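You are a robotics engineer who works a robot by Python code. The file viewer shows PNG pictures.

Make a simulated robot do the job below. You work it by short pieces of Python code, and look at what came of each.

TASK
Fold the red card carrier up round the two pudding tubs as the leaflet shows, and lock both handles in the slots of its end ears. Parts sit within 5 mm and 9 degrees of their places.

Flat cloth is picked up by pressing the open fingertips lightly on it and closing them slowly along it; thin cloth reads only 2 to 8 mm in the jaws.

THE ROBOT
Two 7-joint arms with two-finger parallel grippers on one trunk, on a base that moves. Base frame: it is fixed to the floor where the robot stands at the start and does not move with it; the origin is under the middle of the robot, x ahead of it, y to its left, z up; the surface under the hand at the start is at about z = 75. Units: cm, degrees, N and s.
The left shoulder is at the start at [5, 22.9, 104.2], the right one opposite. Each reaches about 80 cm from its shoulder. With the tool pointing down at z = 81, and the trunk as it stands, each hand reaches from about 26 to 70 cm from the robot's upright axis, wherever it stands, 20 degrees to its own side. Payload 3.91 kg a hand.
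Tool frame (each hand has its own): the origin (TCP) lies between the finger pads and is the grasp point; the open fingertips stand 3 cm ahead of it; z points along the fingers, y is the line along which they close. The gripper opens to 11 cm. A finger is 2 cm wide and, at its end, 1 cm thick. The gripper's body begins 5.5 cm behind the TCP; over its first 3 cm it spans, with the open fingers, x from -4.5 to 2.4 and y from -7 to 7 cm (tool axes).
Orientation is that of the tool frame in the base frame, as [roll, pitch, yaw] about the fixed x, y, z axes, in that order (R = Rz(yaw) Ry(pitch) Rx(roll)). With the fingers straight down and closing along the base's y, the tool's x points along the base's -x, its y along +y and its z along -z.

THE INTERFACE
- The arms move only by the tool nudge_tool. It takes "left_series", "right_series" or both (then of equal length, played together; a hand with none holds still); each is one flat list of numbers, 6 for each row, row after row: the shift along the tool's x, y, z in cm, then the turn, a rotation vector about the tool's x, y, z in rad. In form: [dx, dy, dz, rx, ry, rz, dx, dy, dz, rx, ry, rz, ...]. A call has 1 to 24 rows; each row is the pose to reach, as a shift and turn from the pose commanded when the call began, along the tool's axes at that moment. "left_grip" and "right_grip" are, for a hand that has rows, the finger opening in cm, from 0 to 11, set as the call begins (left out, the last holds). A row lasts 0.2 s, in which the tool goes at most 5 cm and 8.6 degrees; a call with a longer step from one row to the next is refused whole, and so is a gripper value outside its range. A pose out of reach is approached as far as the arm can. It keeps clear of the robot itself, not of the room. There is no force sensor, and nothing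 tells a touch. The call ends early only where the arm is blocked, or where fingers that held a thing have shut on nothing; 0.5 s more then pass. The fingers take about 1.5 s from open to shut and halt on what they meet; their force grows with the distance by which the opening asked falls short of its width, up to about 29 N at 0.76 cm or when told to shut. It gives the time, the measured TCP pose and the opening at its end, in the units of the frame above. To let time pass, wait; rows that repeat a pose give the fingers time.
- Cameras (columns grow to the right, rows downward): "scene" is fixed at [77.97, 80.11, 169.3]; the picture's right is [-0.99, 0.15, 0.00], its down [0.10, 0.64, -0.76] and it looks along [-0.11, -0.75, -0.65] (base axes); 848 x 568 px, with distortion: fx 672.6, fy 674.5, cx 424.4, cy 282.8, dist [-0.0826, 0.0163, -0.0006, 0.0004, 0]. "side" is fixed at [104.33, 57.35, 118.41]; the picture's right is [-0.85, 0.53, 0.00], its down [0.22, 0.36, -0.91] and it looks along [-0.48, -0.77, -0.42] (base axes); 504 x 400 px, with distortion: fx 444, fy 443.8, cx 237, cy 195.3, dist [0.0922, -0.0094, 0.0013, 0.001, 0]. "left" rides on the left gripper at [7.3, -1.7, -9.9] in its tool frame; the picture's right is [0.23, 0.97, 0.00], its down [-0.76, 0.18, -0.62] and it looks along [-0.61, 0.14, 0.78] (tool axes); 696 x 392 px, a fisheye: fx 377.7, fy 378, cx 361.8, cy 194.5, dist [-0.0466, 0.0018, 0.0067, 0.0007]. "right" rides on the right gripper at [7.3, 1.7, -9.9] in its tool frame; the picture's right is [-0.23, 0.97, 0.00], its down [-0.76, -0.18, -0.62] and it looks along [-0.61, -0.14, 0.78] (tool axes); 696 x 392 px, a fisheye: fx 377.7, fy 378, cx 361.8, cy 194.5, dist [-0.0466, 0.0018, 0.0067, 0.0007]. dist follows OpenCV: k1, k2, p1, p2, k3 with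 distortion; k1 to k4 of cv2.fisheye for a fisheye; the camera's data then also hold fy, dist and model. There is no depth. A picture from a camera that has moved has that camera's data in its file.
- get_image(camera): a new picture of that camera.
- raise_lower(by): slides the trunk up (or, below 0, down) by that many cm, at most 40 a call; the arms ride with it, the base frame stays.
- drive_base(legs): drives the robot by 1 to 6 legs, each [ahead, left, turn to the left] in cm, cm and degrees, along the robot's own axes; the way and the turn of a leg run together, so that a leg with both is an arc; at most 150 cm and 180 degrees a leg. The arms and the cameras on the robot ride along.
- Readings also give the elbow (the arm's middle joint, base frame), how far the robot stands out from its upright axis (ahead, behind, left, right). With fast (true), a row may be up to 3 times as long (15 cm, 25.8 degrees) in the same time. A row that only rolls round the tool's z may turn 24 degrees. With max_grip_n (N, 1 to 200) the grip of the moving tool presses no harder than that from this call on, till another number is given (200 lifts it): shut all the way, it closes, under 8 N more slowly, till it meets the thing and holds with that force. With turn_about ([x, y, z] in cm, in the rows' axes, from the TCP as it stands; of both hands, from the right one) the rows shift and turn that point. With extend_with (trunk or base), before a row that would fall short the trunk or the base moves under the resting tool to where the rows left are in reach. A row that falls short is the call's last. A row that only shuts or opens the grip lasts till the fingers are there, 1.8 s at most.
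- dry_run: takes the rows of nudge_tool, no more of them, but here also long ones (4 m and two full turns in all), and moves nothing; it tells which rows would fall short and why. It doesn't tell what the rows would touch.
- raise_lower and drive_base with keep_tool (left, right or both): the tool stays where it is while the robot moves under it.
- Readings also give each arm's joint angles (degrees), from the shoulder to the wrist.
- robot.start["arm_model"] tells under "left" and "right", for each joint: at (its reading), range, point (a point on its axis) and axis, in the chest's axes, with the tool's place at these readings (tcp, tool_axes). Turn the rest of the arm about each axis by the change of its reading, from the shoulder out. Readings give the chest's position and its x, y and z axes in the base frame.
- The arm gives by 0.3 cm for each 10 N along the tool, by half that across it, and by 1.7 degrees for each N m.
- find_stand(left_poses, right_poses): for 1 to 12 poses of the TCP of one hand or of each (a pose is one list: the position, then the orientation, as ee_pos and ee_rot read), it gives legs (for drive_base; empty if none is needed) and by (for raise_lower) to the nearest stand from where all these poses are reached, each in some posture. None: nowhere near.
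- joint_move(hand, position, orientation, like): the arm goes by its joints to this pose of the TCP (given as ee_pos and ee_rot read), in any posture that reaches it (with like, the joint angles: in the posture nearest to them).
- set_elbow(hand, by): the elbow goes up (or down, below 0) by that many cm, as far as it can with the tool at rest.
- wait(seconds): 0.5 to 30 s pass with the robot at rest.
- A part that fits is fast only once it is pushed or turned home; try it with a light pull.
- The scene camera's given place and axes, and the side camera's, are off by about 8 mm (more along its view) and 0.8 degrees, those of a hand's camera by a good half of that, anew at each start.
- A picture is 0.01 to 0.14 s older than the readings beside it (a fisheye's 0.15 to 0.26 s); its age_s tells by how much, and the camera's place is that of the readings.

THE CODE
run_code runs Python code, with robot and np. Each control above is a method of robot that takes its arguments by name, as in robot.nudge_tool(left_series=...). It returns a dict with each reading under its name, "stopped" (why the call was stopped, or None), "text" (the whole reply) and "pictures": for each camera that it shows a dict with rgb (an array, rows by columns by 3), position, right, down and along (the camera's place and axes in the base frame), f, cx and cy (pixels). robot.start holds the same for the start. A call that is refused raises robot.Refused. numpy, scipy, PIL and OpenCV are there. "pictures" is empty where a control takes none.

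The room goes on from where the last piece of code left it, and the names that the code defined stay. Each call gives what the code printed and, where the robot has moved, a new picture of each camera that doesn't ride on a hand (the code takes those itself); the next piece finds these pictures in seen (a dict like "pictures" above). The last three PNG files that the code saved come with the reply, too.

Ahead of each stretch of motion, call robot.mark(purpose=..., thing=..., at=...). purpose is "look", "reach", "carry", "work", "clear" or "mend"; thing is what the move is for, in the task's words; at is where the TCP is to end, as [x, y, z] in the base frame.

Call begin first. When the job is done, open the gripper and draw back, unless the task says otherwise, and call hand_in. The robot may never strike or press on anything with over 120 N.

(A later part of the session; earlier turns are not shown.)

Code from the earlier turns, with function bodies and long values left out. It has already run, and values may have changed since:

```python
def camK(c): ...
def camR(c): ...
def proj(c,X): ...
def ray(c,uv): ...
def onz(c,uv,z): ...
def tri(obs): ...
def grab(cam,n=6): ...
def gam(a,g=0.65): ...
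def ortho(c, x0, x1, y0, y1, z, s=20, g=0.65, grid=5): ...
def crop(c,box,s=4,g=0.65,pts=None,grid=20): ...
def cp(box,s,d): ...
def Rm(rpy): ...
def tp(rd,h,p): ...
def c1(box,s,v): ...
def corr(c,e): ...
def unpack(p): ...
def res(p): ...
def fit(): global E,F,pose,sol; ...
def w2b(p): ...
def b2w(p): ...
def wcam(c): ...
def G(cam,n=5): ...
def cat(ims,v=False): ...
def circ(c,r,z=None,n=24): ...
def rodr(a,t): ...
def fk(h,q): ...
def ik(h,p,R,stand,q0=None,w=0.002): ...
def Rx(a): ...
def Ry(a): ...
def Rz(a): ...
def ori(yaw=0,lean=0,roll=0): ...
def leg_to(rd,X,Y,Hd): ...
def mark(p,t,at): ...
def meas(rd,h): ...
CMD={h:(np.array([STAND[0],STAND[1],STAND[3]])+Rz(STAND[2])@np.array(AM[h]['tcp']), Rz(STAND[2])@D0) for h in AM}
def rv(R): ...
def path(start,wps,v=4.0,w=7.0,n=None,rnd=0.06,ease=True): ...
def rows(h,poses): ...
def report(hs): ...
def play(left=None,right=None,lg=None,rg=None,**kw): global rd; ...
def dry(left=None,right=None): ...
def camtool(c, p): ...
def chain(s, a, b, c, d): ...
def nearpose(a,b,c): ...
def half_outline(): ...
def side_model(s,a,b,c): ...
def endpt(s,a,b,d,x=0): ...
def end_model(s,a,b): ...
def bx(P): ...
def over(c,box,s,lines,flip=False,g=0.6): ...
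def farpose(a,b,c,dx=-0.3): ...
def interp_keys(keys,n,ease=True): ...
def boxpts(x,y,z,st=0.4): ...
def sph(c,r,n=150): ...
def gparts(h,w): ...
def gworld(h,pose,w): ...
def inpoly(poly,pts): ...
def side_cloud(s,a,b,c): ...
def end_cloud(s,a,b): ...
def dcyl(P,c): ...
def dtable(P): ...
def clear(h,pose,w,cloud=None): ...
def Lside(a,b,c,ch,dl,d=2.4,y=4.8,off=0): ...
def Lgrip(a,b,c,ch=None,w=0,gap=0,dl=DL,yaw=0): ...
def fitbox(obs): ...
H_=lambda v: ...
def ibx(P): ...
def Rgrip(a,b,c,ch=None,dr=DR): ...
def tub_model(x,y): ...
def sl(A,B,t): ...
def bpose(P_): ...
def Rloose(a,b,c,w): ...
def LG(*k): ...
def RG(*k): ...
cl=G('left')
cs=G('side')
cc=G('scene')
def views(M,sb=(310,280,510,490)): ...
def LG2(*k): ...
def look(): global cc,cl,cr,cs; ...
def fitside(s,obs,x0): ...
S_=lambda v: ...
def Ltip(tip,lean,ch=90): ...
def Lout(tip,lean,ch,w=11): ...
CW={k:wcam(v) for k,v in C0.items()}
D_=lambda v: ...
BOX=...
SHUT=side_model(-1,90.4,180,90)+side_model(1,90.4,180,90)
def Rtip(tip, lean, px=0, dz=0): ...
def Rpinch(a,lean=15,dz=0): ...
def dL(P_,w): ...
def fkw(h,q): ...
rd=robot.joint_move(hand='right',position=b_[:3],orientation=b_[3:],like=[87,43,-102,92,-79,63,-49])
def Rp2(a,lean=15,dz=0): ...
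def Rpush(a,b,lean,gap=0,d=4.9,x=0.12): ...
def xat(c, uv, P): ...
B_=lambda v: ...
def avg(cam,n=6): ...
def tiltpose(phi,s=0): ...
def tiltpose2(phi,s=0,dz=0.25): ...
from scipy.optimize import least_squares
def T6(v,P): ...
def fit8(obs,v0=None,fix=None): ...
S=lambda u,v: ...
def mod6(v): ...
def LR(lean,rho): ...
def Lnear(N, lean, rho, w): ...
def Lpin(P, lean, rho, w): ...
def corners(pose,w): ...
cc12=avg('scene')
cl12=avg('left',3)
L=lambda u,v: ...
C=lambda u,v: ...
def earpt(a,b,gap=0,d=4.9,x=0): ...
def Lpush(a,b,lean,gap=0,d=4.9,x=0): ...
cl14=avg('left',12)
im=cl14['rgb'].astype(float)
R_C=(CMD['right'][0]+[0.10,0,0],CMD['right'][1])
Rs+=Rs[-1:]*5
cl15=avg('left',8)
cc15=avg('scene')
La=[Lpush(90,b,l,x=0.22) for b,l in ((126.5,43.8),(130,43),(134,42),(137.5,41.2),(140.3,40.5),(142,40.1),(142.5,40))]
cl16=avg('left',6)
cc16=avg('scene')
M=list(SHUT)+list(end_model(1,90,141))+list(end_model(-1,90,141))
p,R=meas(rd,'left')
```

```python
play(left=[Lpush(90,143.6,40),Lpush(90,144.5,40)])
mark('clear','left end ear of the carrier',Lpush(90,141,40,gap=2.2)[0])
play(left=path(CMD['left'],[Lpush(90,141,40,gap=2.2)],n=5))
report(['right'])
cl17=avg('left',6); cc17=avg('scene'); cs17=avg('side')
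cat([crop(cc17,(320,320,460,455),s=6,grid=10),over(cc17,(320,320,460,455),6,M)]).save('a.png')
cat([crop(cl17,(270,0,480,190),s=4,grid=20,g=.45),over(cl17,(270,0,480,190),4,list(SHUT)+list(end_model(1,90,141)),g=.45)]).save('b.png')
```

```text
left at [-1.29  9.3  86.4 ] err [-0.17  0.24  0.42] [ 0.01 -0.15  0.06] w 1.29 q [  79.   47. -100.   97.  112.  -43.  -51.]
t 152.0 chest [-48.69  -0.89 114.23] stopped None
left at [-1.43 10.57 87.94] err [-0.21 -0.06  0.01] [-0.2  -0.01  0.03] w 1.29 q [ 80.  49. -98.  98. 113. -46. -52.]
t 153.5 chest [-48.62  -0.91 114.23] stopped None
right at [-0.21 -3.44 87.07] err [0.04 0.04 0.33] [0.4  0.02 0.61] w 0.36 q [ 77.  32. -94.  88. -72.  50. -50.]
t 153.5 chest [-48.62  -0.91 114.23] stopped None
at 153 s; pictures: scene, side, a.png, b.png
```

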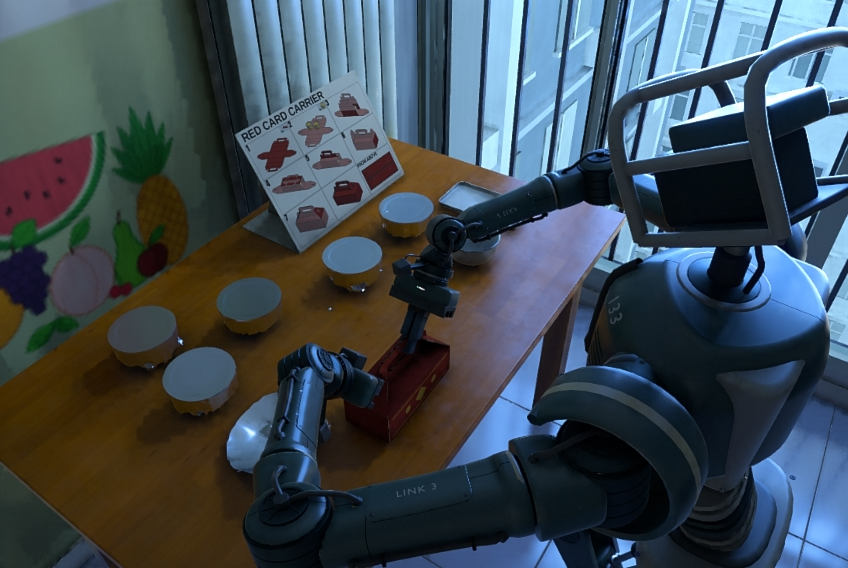

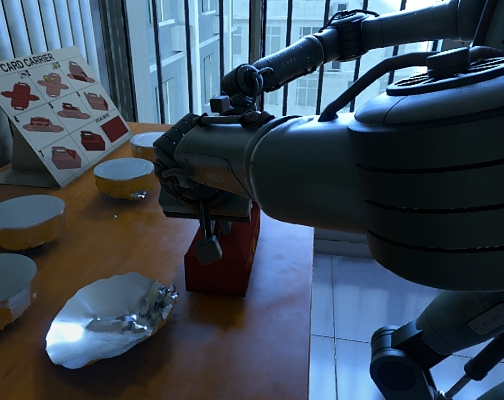

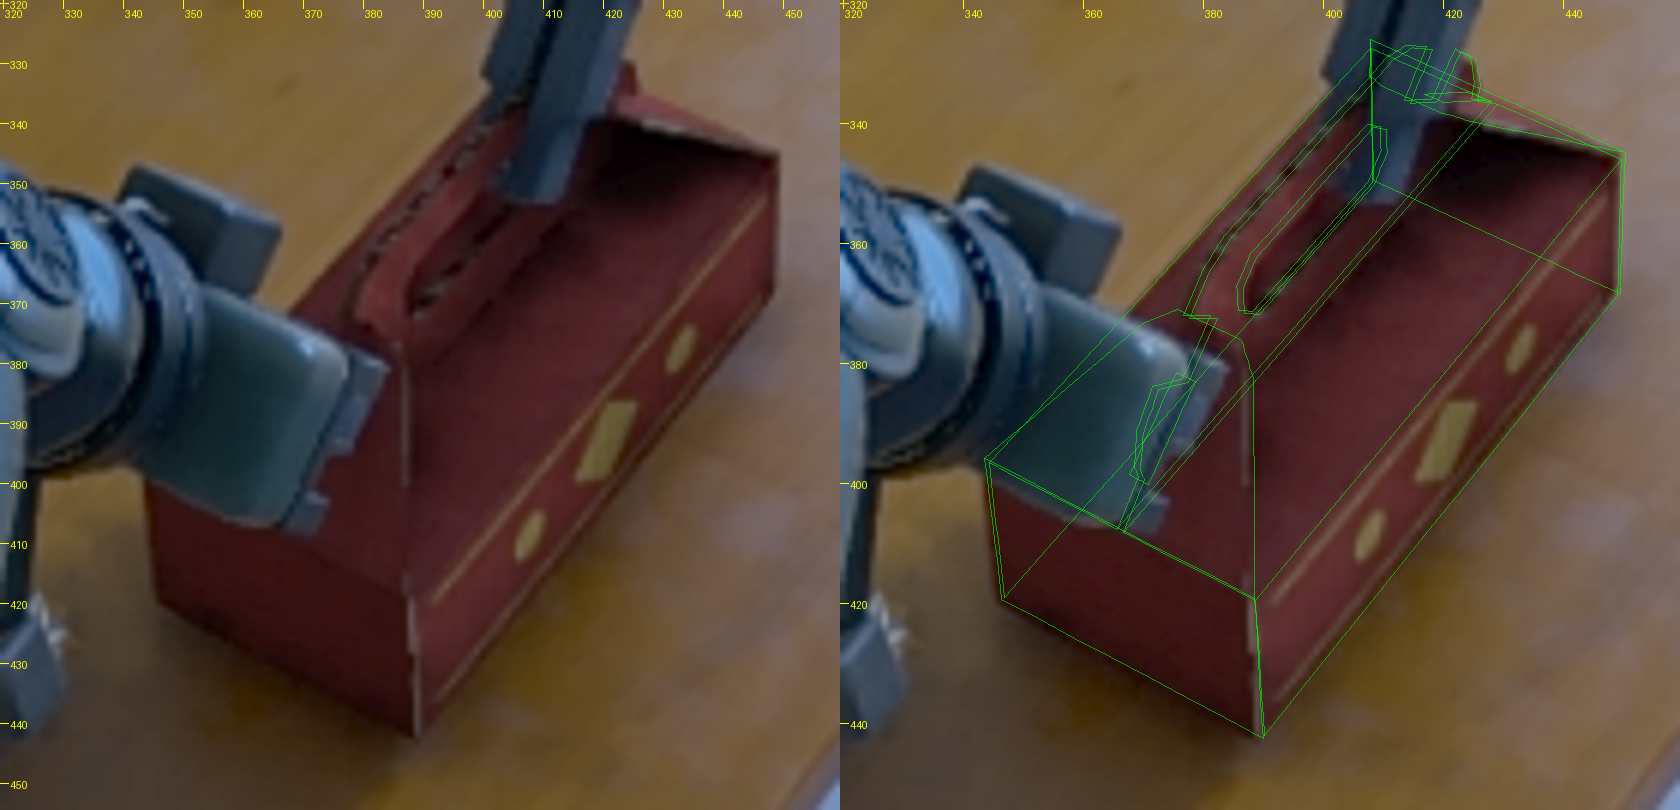

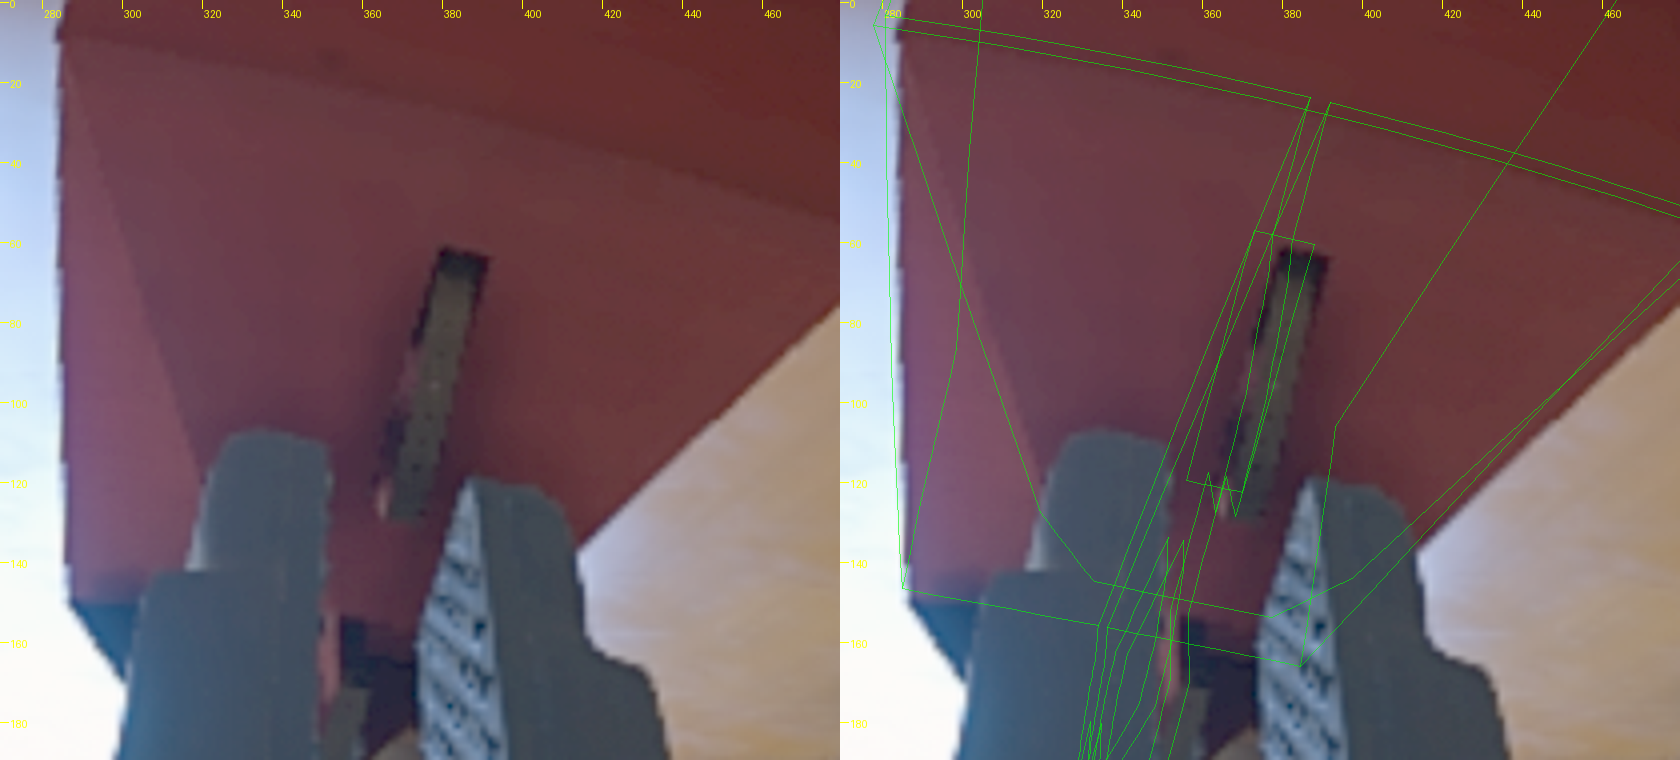

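```python
R_DOWN=(CMD['right'][0].copy(),CMD['right'][1].copy())
LH=(np.array([1.5,21.0,91.0]),LR(12,0))
La=path(CMD['left'],[(Lpush(90,141,36,gap=5.5)),LH],n=9)
Rs=[R_DOWN]*2+path(R_DOWN,[(R_DOWN[0]+[0,0,1.5],R_DOWN[1])],n=7)
dry(left=La,right=Rs)
mark('work','try the locked handles with a light pull',Rs[-1][0])
play(left=La,right=Rs)
cl18=avg('left',4); cc18=avg('scene'); cs18=avg('side')
crop(cc18,(210,300,470,500),s=5,grid=20).save('a.png')
crop(cl18,(0,0,696,392),s=2,grid=50).rotate(180).save('b.png')
crop(cs18,(20,160,280,400),s=5).save('c.png')
```

```text
every row is in reach
left at [ 1.43 21.03 91.11] err [-0.07  0.03  0.11] [ 0.   -0.    0.03] w 1.29 q [  96.   49. -107.   93.  102.  -69.  -45.]
right at [-0.28 -3.39 88.4 ] err [-0.02  0.09  0.16] [0.1  0.01 0.61] w 0.36 q [ 79.  32. -93.  89. -72.  52. -48.]
t 156.4 chest [-48.61  -0.91 114.19] stopped None
at 156 s; pictures: scene, side, a.png, b.png, c.png
```

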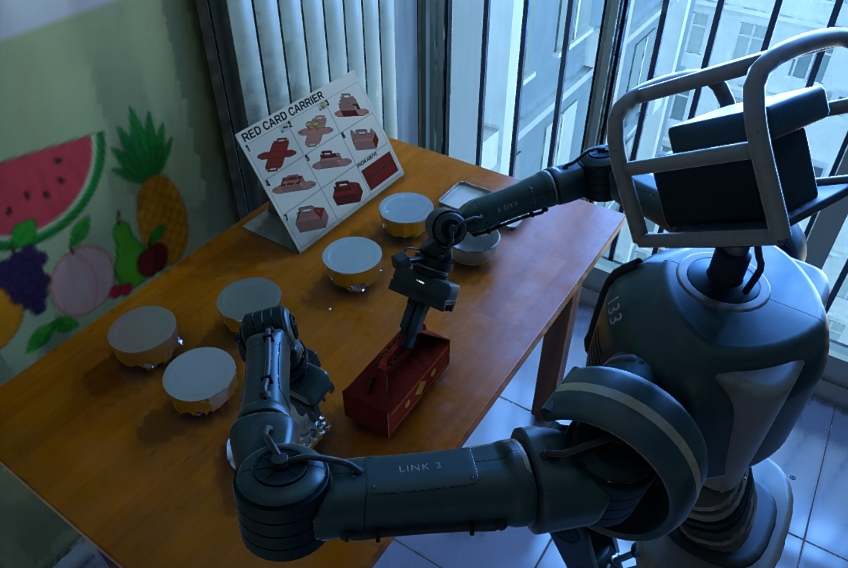

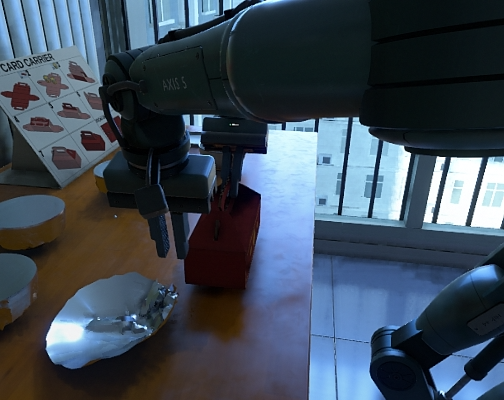

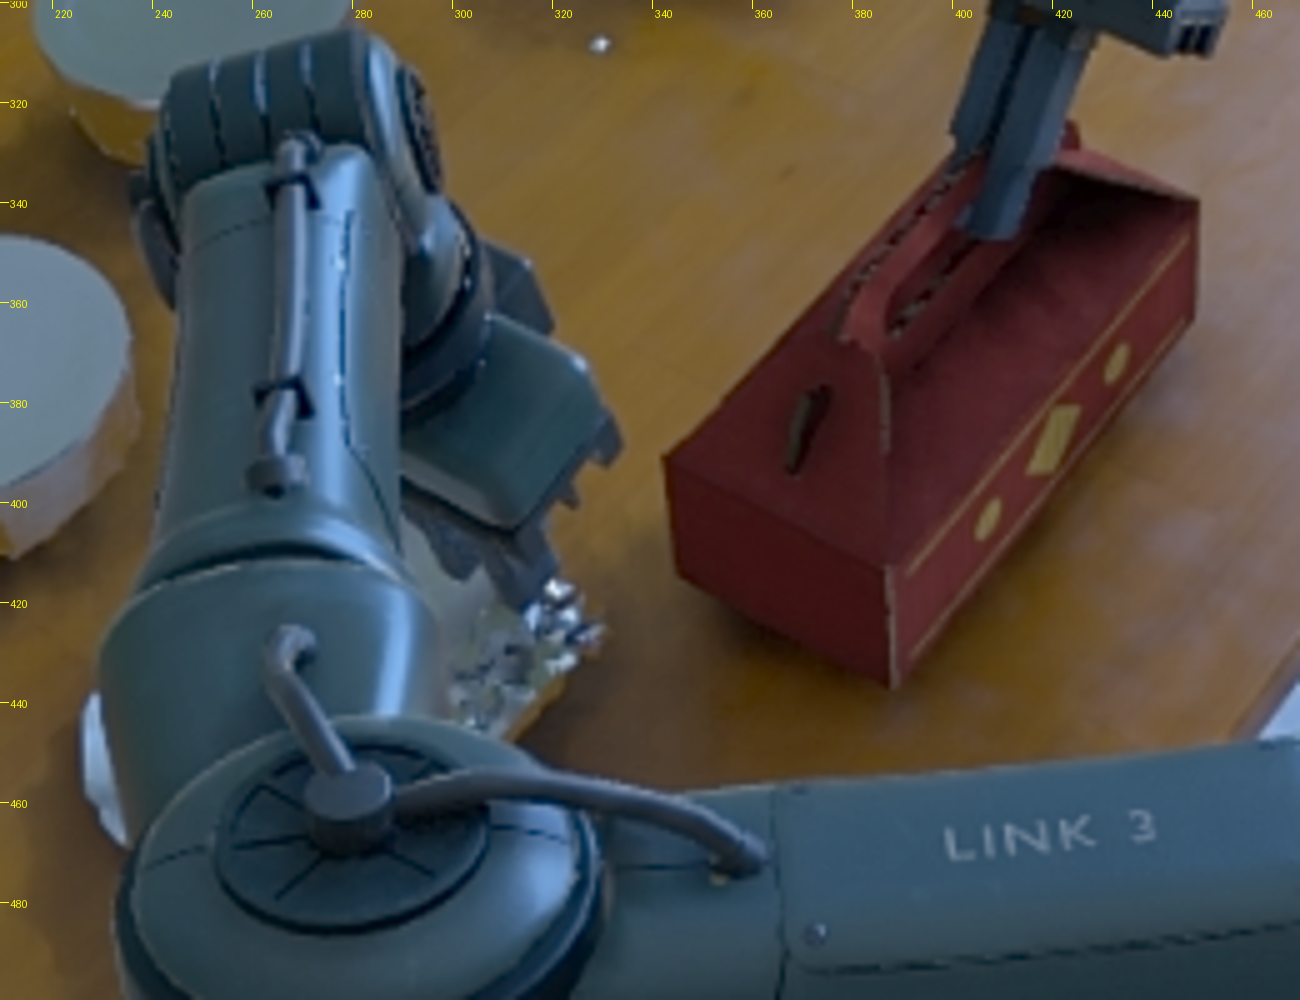

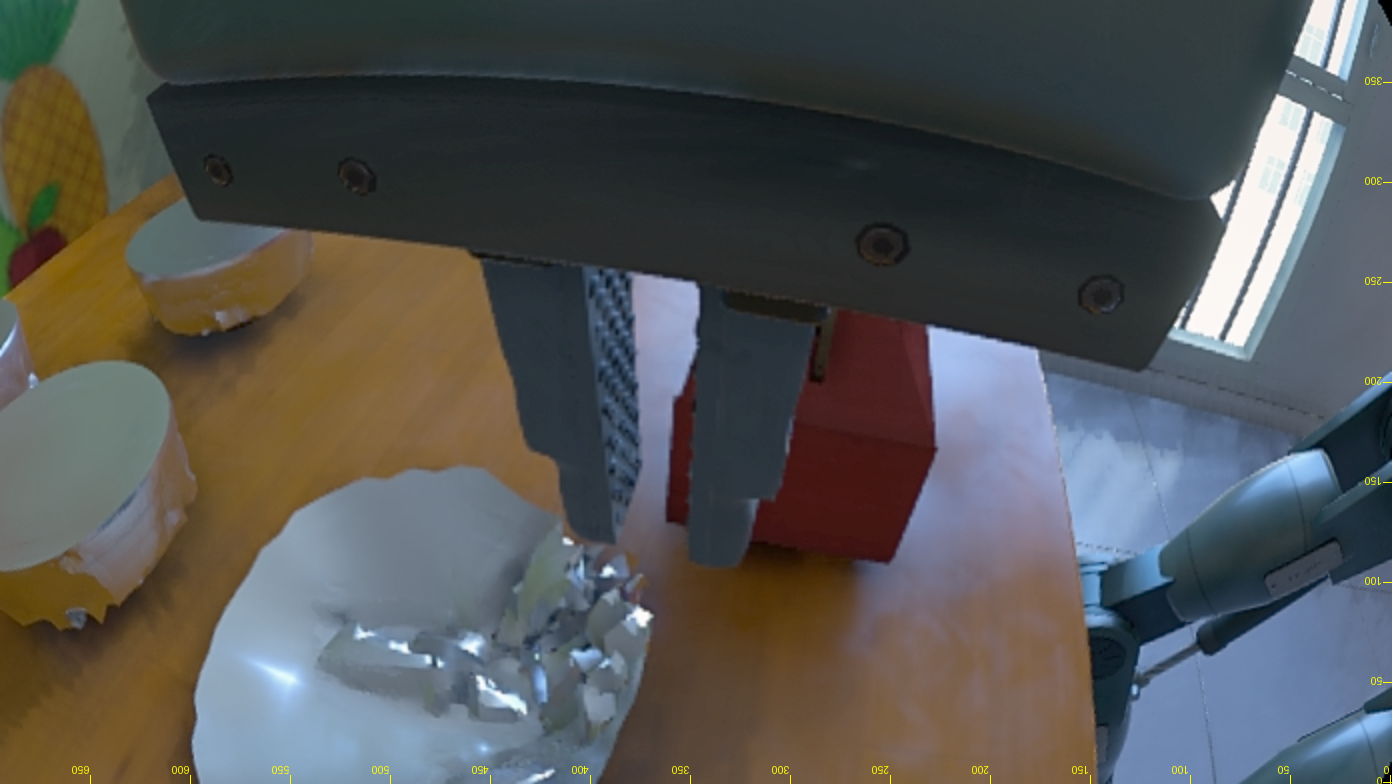

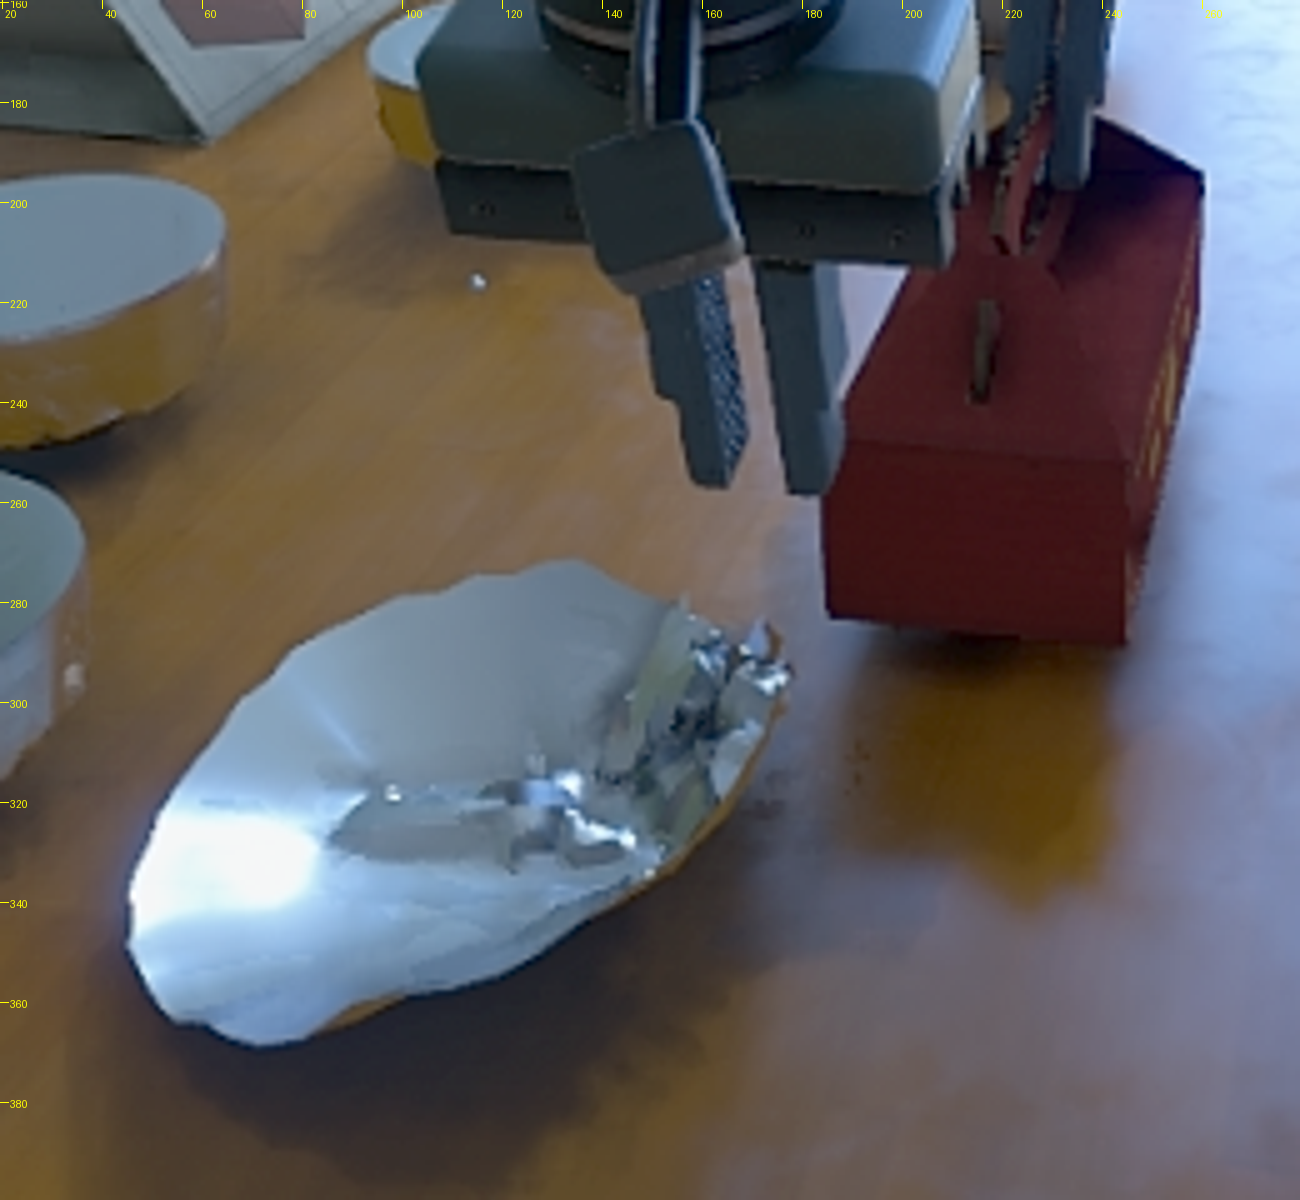

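```python
def rot(pts): return [(695.5-u/2,391.5-v/2) for u,v in pts]
sil=[(cs18,[(20+u/5-.5,160+v/5-.5) for u,v in [(575,560),(510,574),(440,590),(400,596),(300,645),(245,700),(200,760),(155,820),(130,900),(130,945),(150,995),(180,1022),(240,1043),(290,1040),(340,1010),(400,995),(490,978),(560,940),(620,895),(680,850),(730,795),(780,715),(790,670),(762,620),(683,598),(620,585)]],1),
(cl18,rot([(440,468),(400,470),(345,484),(295,510),(260,550),(235,600),(210,650),(195,700),(193,750),(200,782),(490,474),(560,522),(645,590),(652,620),(643,690),(620,740),(603,782)]),.6),
(cl12,rot([(0,590),(60,560),(130,520),(190,508),(280,497),(420,496),(480,535),(615,562),(665,600),(630,670),(570,730),(510,780)]),.35),
(cc12,[(210+u/5-.5,310+v/5-.5) for u,v in [(255,440),(290,422),(360,405),(420,408),(480,420),(520,465),(538,495),(430,750),(380,775),(325,797)]],1),
(cc17,[(275,392),(255,400),(238,420),(228,440),(226,455),(235,470),(250,474),(330,426)],1)]
th=np.linspace(0,2*np.pi,720,endpoint=False); NH=4
B=np.column_stack([np.ones_like(th)]+[f(k*th) for k in range(1,NH+1) for f in (np.cos,np.sin)])
def rim(v,c0=(10.5,20)):
    r=B@v[:9]; z=B@v[9:]
    return np.column_stack([c0[0]+r*np.cos(th),c0[1]+r*np.sin(th),75+z])
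def fitrim(sil):
    def rs(v):
        P=rim(v); out=[]
        for c,pts,w in sil:
            q=np.array(proj(c,P)).reshape(-1,2)
            for p in pts:
                d=np.linalg.norm(q-np.array(p),axis=1); i=d.argmin(); t=q[(i+1)%720]-q[i-1]; t/=np.linalg.norm(t)
                e=np.array(p)-q[i]; out.append(w*(t[0]*e[1]-t[1]*e[0]))
        return np.r_[out,0.7*v[14:],0.3*v[5:9]]
    v0=np.zeros(18); v0[0]=8.5; v0[9]=3.5
    s=least_squares(rs,v0,loss='soft_l1'); print('rms',s.fun.std()); return s.x
vr=fitrim(sil); P=rim(vr)
print(np.round(P[::45],1)); print('rim mean',P.mean(0))
print('apex',tri([(cs18,(20+545/5,160+825/5)),(cl18,rot([(470,670)])[0])]))
print('keel far',tri([(cs18,(20+330/5,160+845/5)),(cl18,rot([(318,662)])[0]),(cl12,rot([(150,658)])[0])]))
print('anchor',tri([(cs18,(172,283.6)),(cl12,(388,110.5))]),'corner',tri([(cs18,(134.5,271.5)),(cl12,(485.5,143.5)),(cl18,rot([(470,467)])[0])]))
# start outline
from scipy import ndimage as ndi
im=np.array(ortho(CW['scene'],-10,22,4,36,75.15,s=10,grid=1000)).astype(int)
m=(im[...,2]>im[...,0]+20); lab,n=ndi.label(m); m=lab==lab[(22-9)*10,(36-22)*10]
import cv2
pts=np.argwhere(m)[:,::-1].astype(np.int32); extra=np.array([[(36-y)*10,(22-x)*10] for x,y in [(-1.2,19),(-.6,16.7),(1.5,13.7),(4,12.2)]],np.int32)
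h=cv2.convexHull(np.vstack([pts,extra])); Mo=cv2.moments(h); print('start centroid',22-Mo['m01']/Mo['m00']/10,36-Mo['m10']/Mo['m00']/10,'area',Mo['m00']/100)
```

```text
rms 1.2946521391769044
[[17.7 20.  77.7]
 [17.7 23.  77. ]
 [16.7 26.2 76.5]
 [14.2 29.  76.9]
 [10.5 30.8 78.2]
 [ 6.2 30.4 79.5]
 [ 3.1 27.4 80.4]
 [ 1.8 23.6 80.6]
 [ 1.6 20.  80.3]
 [ 2.6 16.7 79.6]
 [ 5.  14.5 79. ]
 [ 7.8 13.5 78.6]
 [10.5 12.7 78.3]
 [13.6 12.6 77.8]
 [16.2 14.3 77.6]
 [17.3 17.2 77.8]]
rim mean [10.15 20.74 78.49]
apex (array([ 9.14, 18.67, 73.97]), [0.12398917151251874, 0.12398917151251662])
keel far (array([14.03, 21.63, 75.39]), [0.32323047487484574, 0.11873997813750517, 0.23977958695940532])
anchor (array([ 3.94, 15.26, 79.45]), [0.11175907497619385, 0.11175907497619264]) corner (array([10.82, 12.97, 79.01]), [0.24655638315917752, 0.07796189523522107, 0.17287066960505038])
start centroid 8.811706334138327 21.200334148453045 area 329.195
at 156 s; pictures: none, as the robot has not moved
```

```python
RF=Rz(-31)@ori(-90,0); FC=np.array([8.8,19.7,0])
La=path(CMD['left'],[(FC+[0,0,85.0],RF)],n=8)
Rs=path(CMD['right'],[(R_DOWN[0]+[0,0,0.08],R_DOWN[1])],n=8)
dry(left=La+[(FC+[0,0,78.1],RF)],right=Rs+Rs[-1:])
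mark('carry','set the red card carrier down',Rs[-1][0])
play(left=La,right=Rs,lg=9.8)
look()
crop(cl,(0,0,696,392),s=2,grid=50).rotate(180).save('b.png')
crop(cs,(20,160,280,400),s=5).save('c.png')
over(cc,(320,320,460,455),6,M).save('a.png')
```

```text
every row is in reach
left at [ 8.69 19.54 85.1 ] err [-0.11 -0.16  0.1 ] [-0.02  0.36  0.07] w 9.84 q [  89.   29. -109.   67.   98.  -72.  -84.]
right at [-0.16 -3.44 87.15] err [0.09 0.04 0.33] [0.2  0.09 0.57] w 0.36 q [ 77.  32. -94.  88. -72.  51. -49.]
t 158.3 chest [-48.6   -0.9  114.16] stopped None
at 158 s; pictures: scene, side, b.png, c.png, a.png
```

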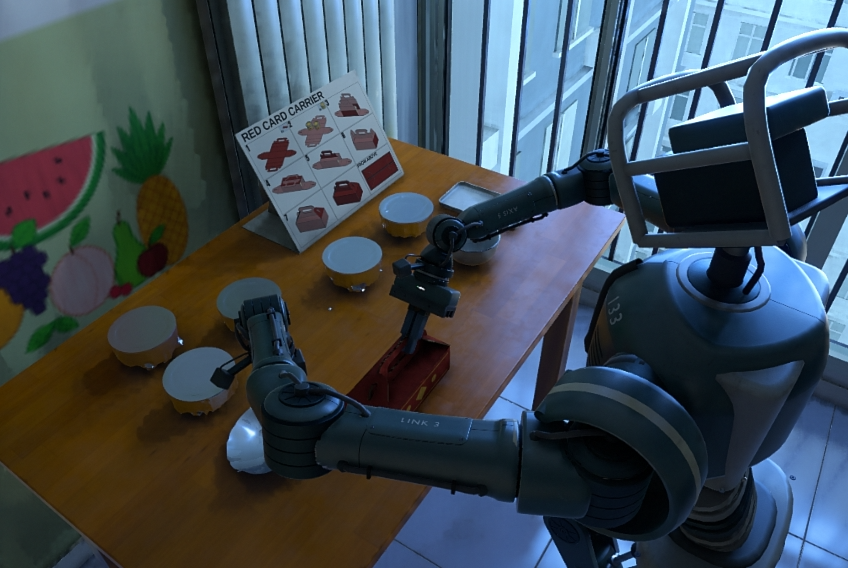

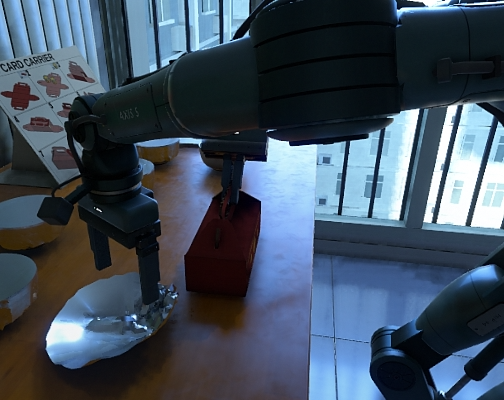

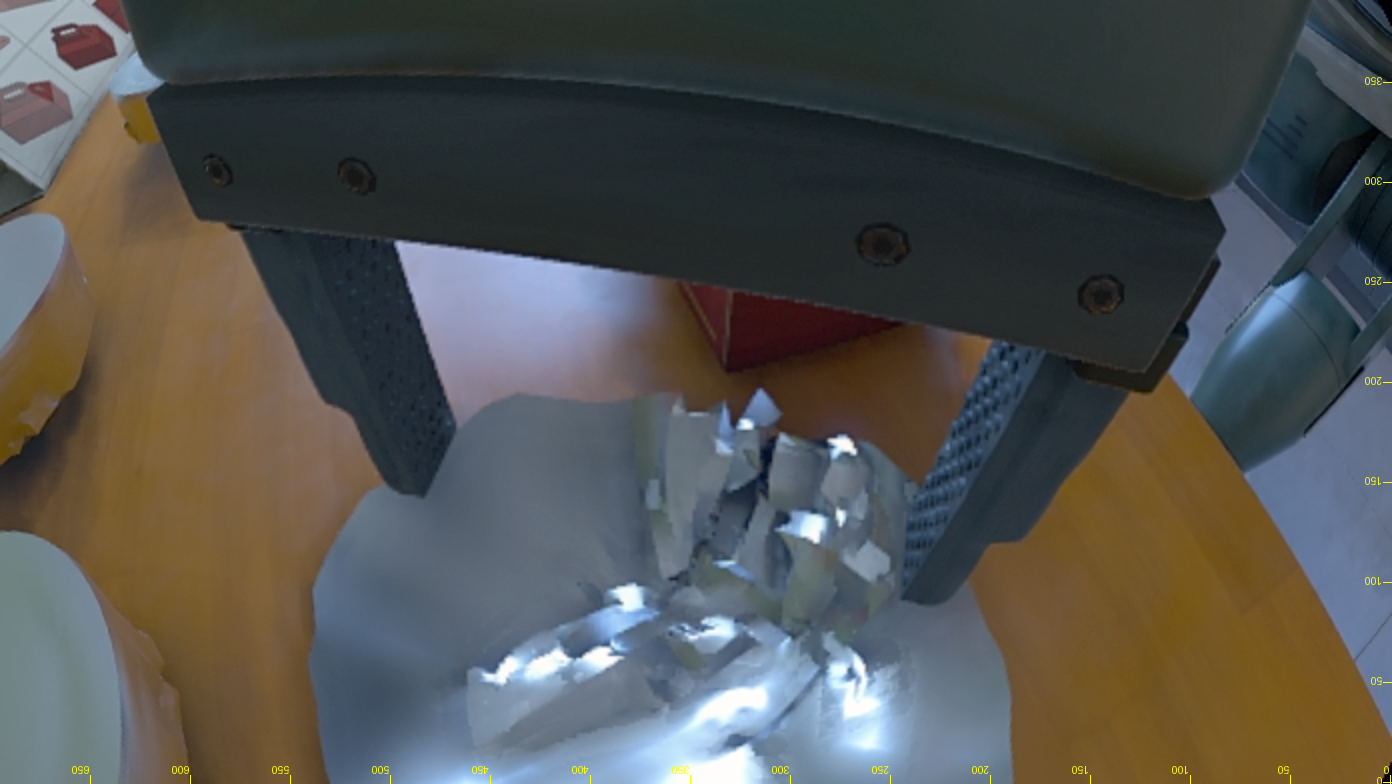

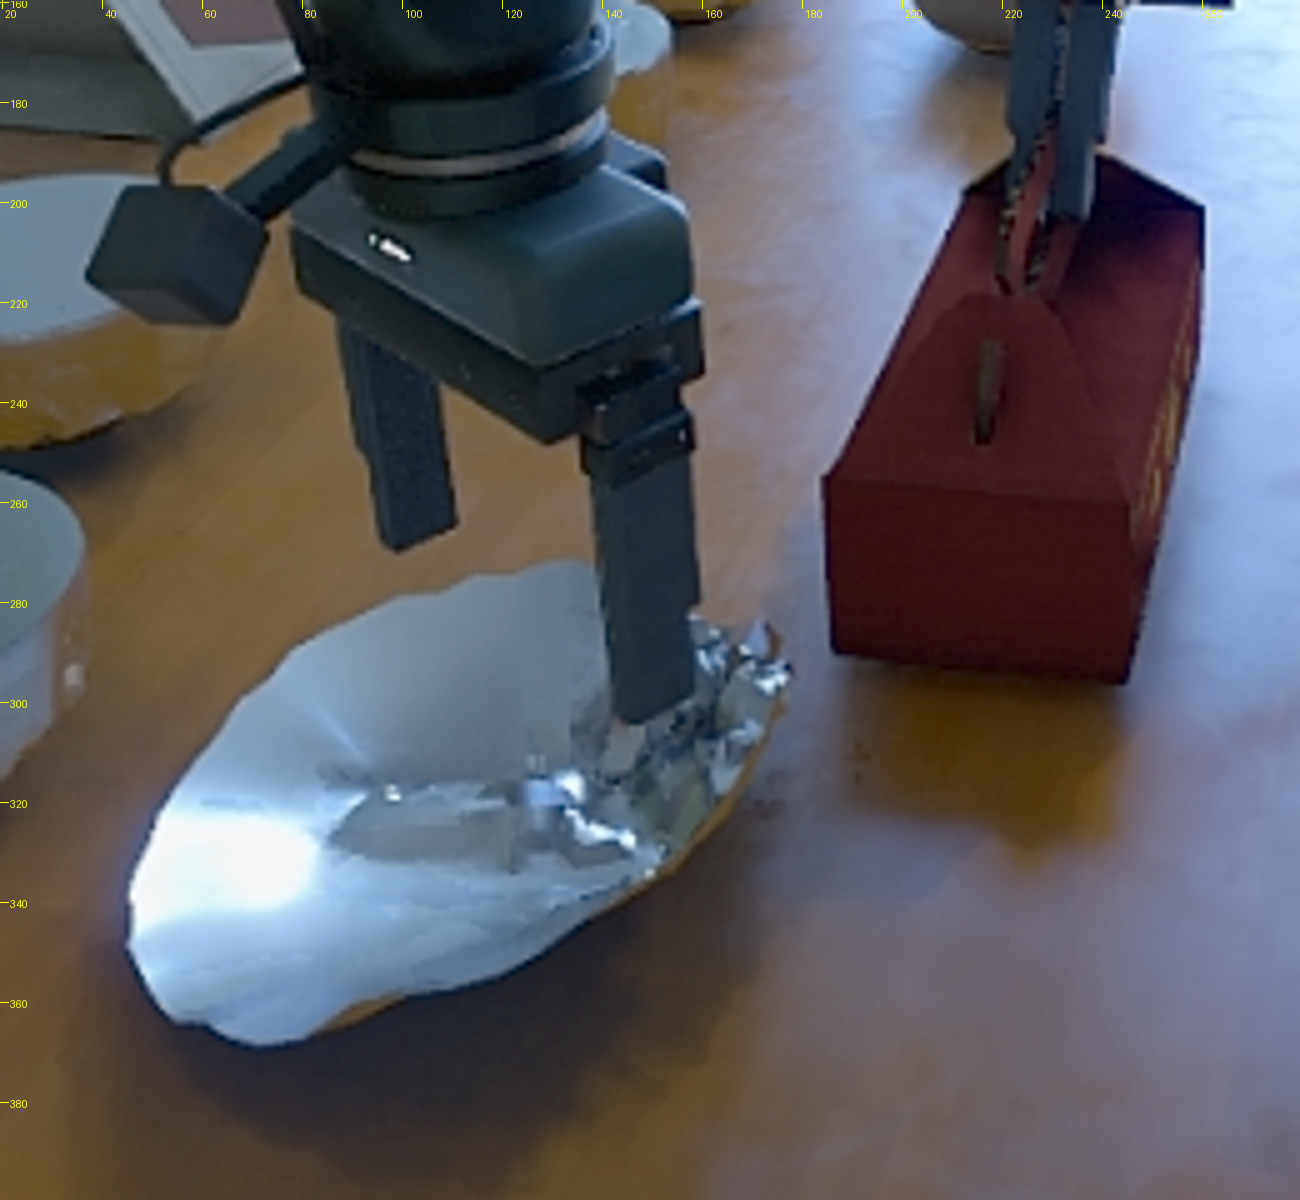

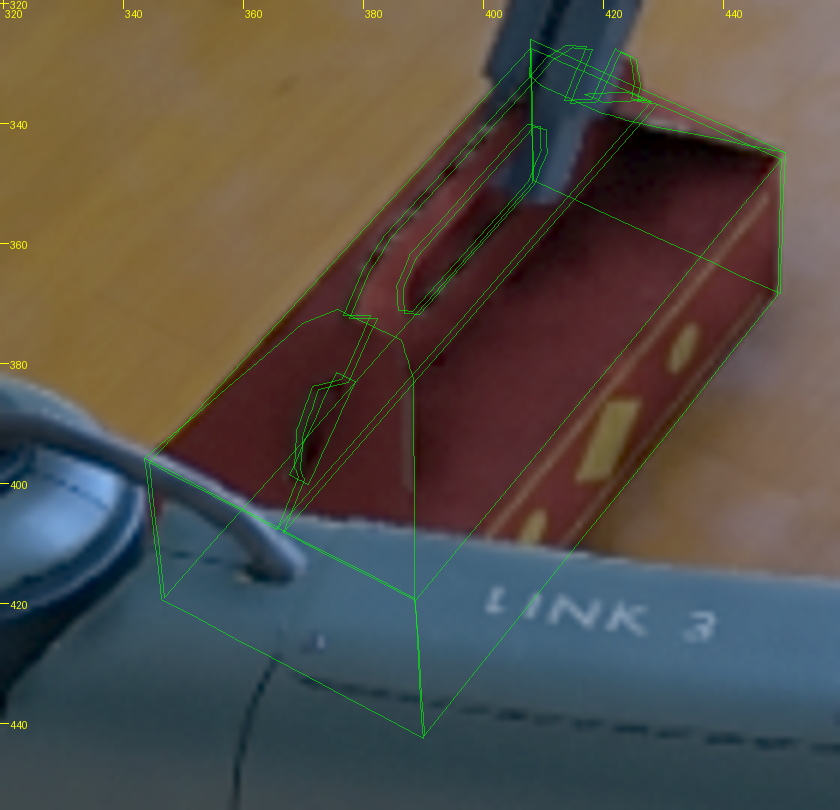

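```python
cl19=cl
sil2=sil+[(cl19,rot([(515,393),(460,425),(370,490),(315,585),(310,660),(330,780),(600,402),(680,395),(762,390),(850,440),(915,485),(972,585),(1005,660),(1012,720),(1008,780)]),.5)]
vr=fitrim(sil2); P=rim(vr); print(np.round(P[::45],1))
p,R=CMD['right']
W_1=(p-R[:,2]*7,R); W_2=(np.array([-8.0,-20.0,98.0]),R)
Rs=[CMD['right']]+path(CMD['right'],[W_1,W_2],n=9)
dry(right=Rs)
mark('clear','handles of the red card carrier',W_2[0])
play(right=Rs,rg=5)
look()
cc20=avg('scene'); cs20=avg('side'); cr20=avg('right',3)
cat([crop(cc20,(330,310,460,420),s=6,grid=20),crop(cs20,(170,180,280,305),s=6,grid=20)]).save('a.png')
crop(cr20,(0,0,696,392),s=2,grid=50).save('b.png')
```

```text
rms 1.5153561195139391
[[18.4 20.  77.1]
 [18.1 23.1 76.6]
 [16.7 26.2 76.3]
 [14.2 29.  76.9]
 [10.5 30.8 78.3]
 [ 6.2 30.3 79.5]
 [ 3.3 27.2 80. ]
 [ 2.1 23.5 80. ]
 [ 1.8 20.  79.7]
 [ 2.6 16.7 79.2]
 [ 4.9 14.4 78.7]
 [ 7.8 13.5 78.6]
 [10.5 12.9 78.5]
 [13.4 12.9 78.1]
 [16.2 14.3 77.6]
 [17.8 17.  77.4]]
every row is in reach
right at [ -8.01 -20.13  98.34] err [-0.01 -0.13  0.34] [ 0.11 -0.15  0.69] w 4.98 q [ 86.  67. -87. 112. -61.  66. -55.]
t 161.3 chest [-48.59  -0.84 114.06] stopped None
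at 161 s; pictures: scene, side, a.png, b.png
```

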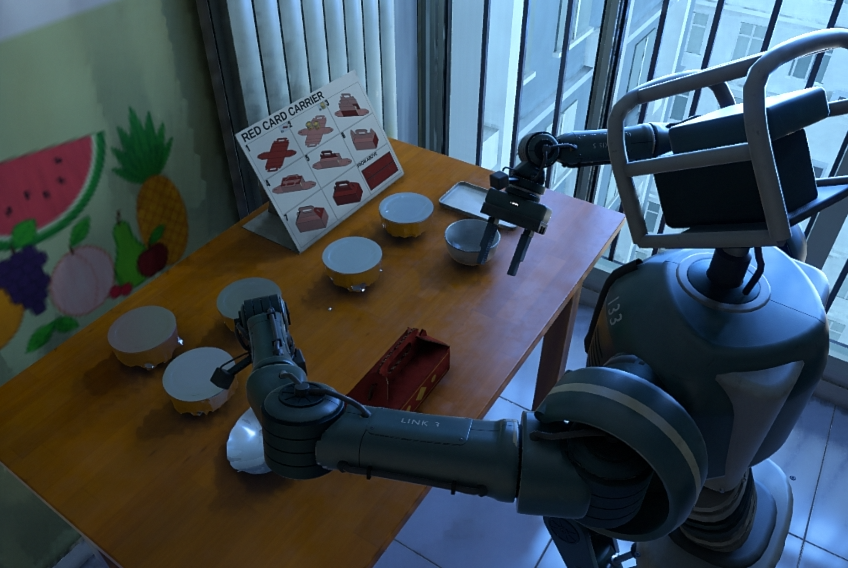

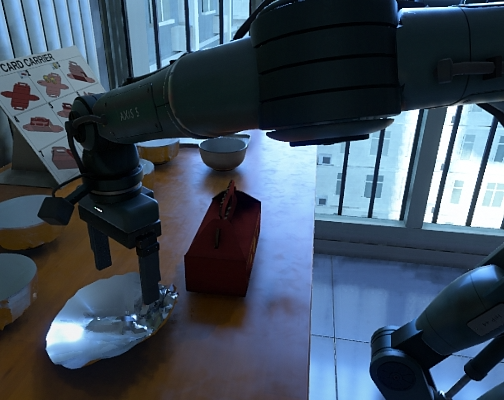

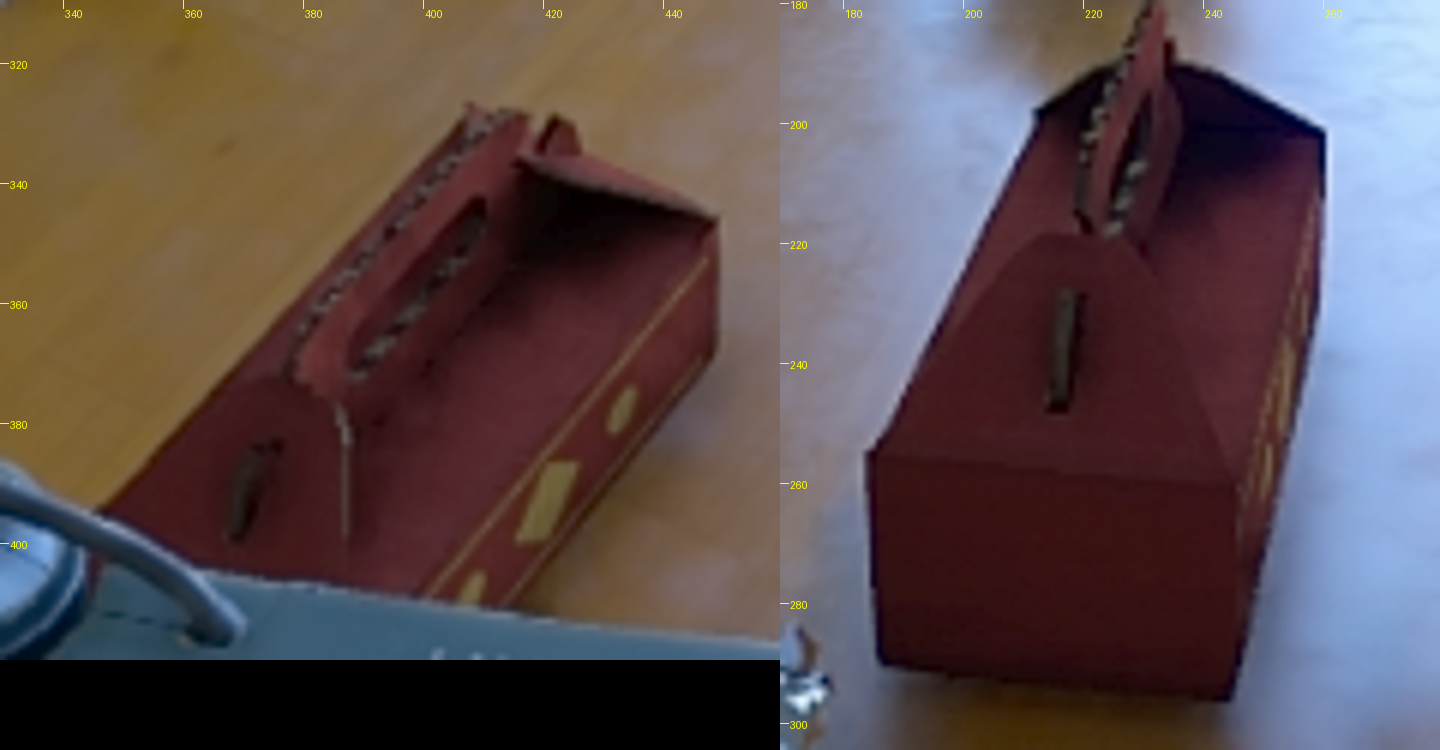

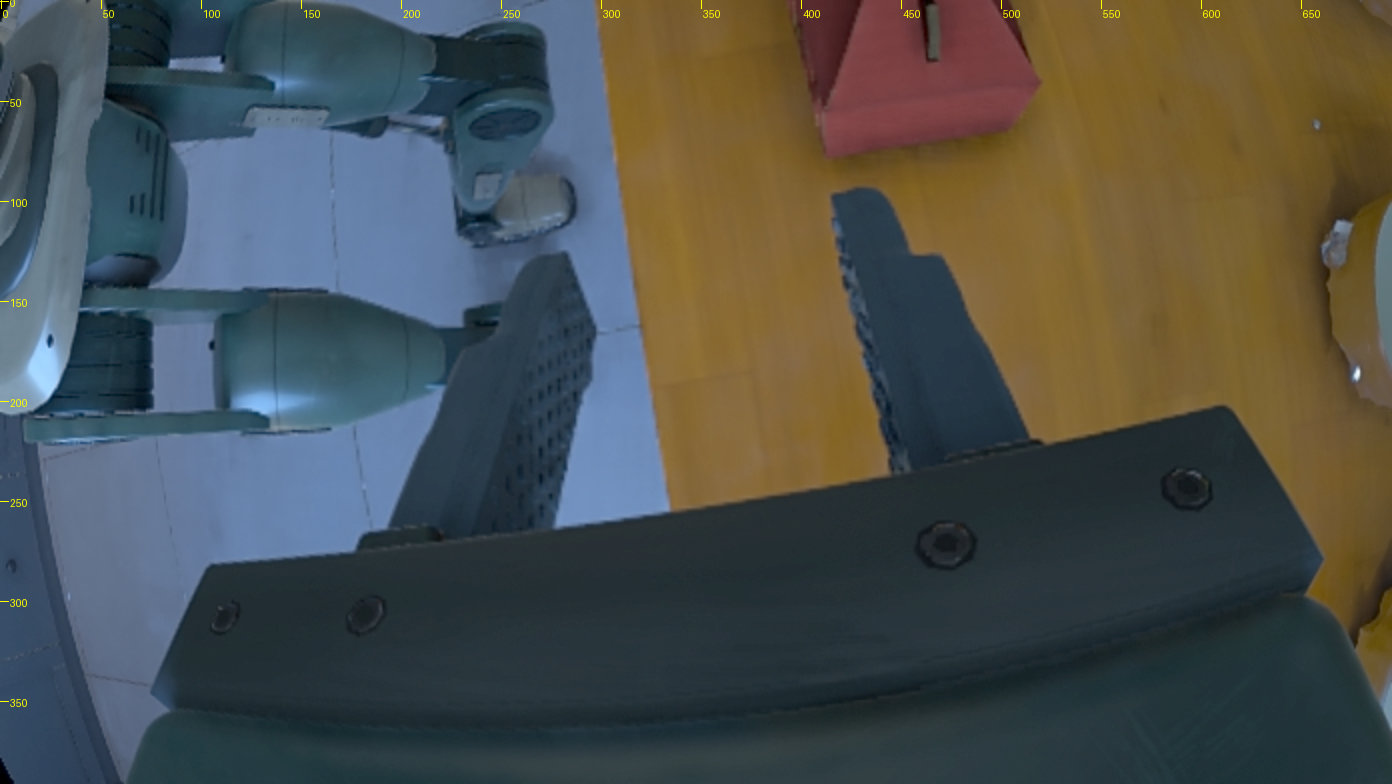

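```python
mark('mend','press the bent foil flat again',FC+[0,0,78.05])
play(left=path(CMD['left'],[(FC+[0,0,80.3],RF)],n=5))
play(left=path(CMD['left'],[(FC+[0,0,78.05],RF)],n=5),lg=11)
look(); cs21=cs; cl21=cl
mark('clear','foil',FC+[0,0,85])
play(left=path(CMD['left'],[(FC+[-0.5,0.3,85.0],RF)],n=5))
look()
cat([crop(cs21,(20,220,280,400),s=4),crop(cs,(20,220,280,400),s=4)],v=True).save('a.png')
crop(cl,(0,0,696,392),s=2,grid=50).rotate(180).save('b.png')
```

```text
left at [ 8.66 19.65 80.36] err [-0.14 -0.05  0.06] [-0.26  0.15  0.07] w 9.84 q [  84.   28. -109.   63.   95.  -68.  -85.]
t 162.6 chest [-48.58  -0.84 114.06] stopped None
left at [ 8.76 19.64 78.14] err [-0.04 -0.06  0.09] [-0.17  0.1   0.07] w 10.95 q [  82.   26. -111.   60.   96.  -65.  -86.]
t 163.9 chest [-48.69  -0.8  114.2 ] stopped None
left at [ 8.27 20.   84.86] err [-0.03 -0.   -0.14] [-0.12  0.19  0.27] w 10.95 q [  89.   31. -108.   69.   96.  -72.  -83.]
t 165.6 chest [-48.67  -0.8  114.19] stopped None
at 166 s; pictures: scene, side, a.png, b.png
```

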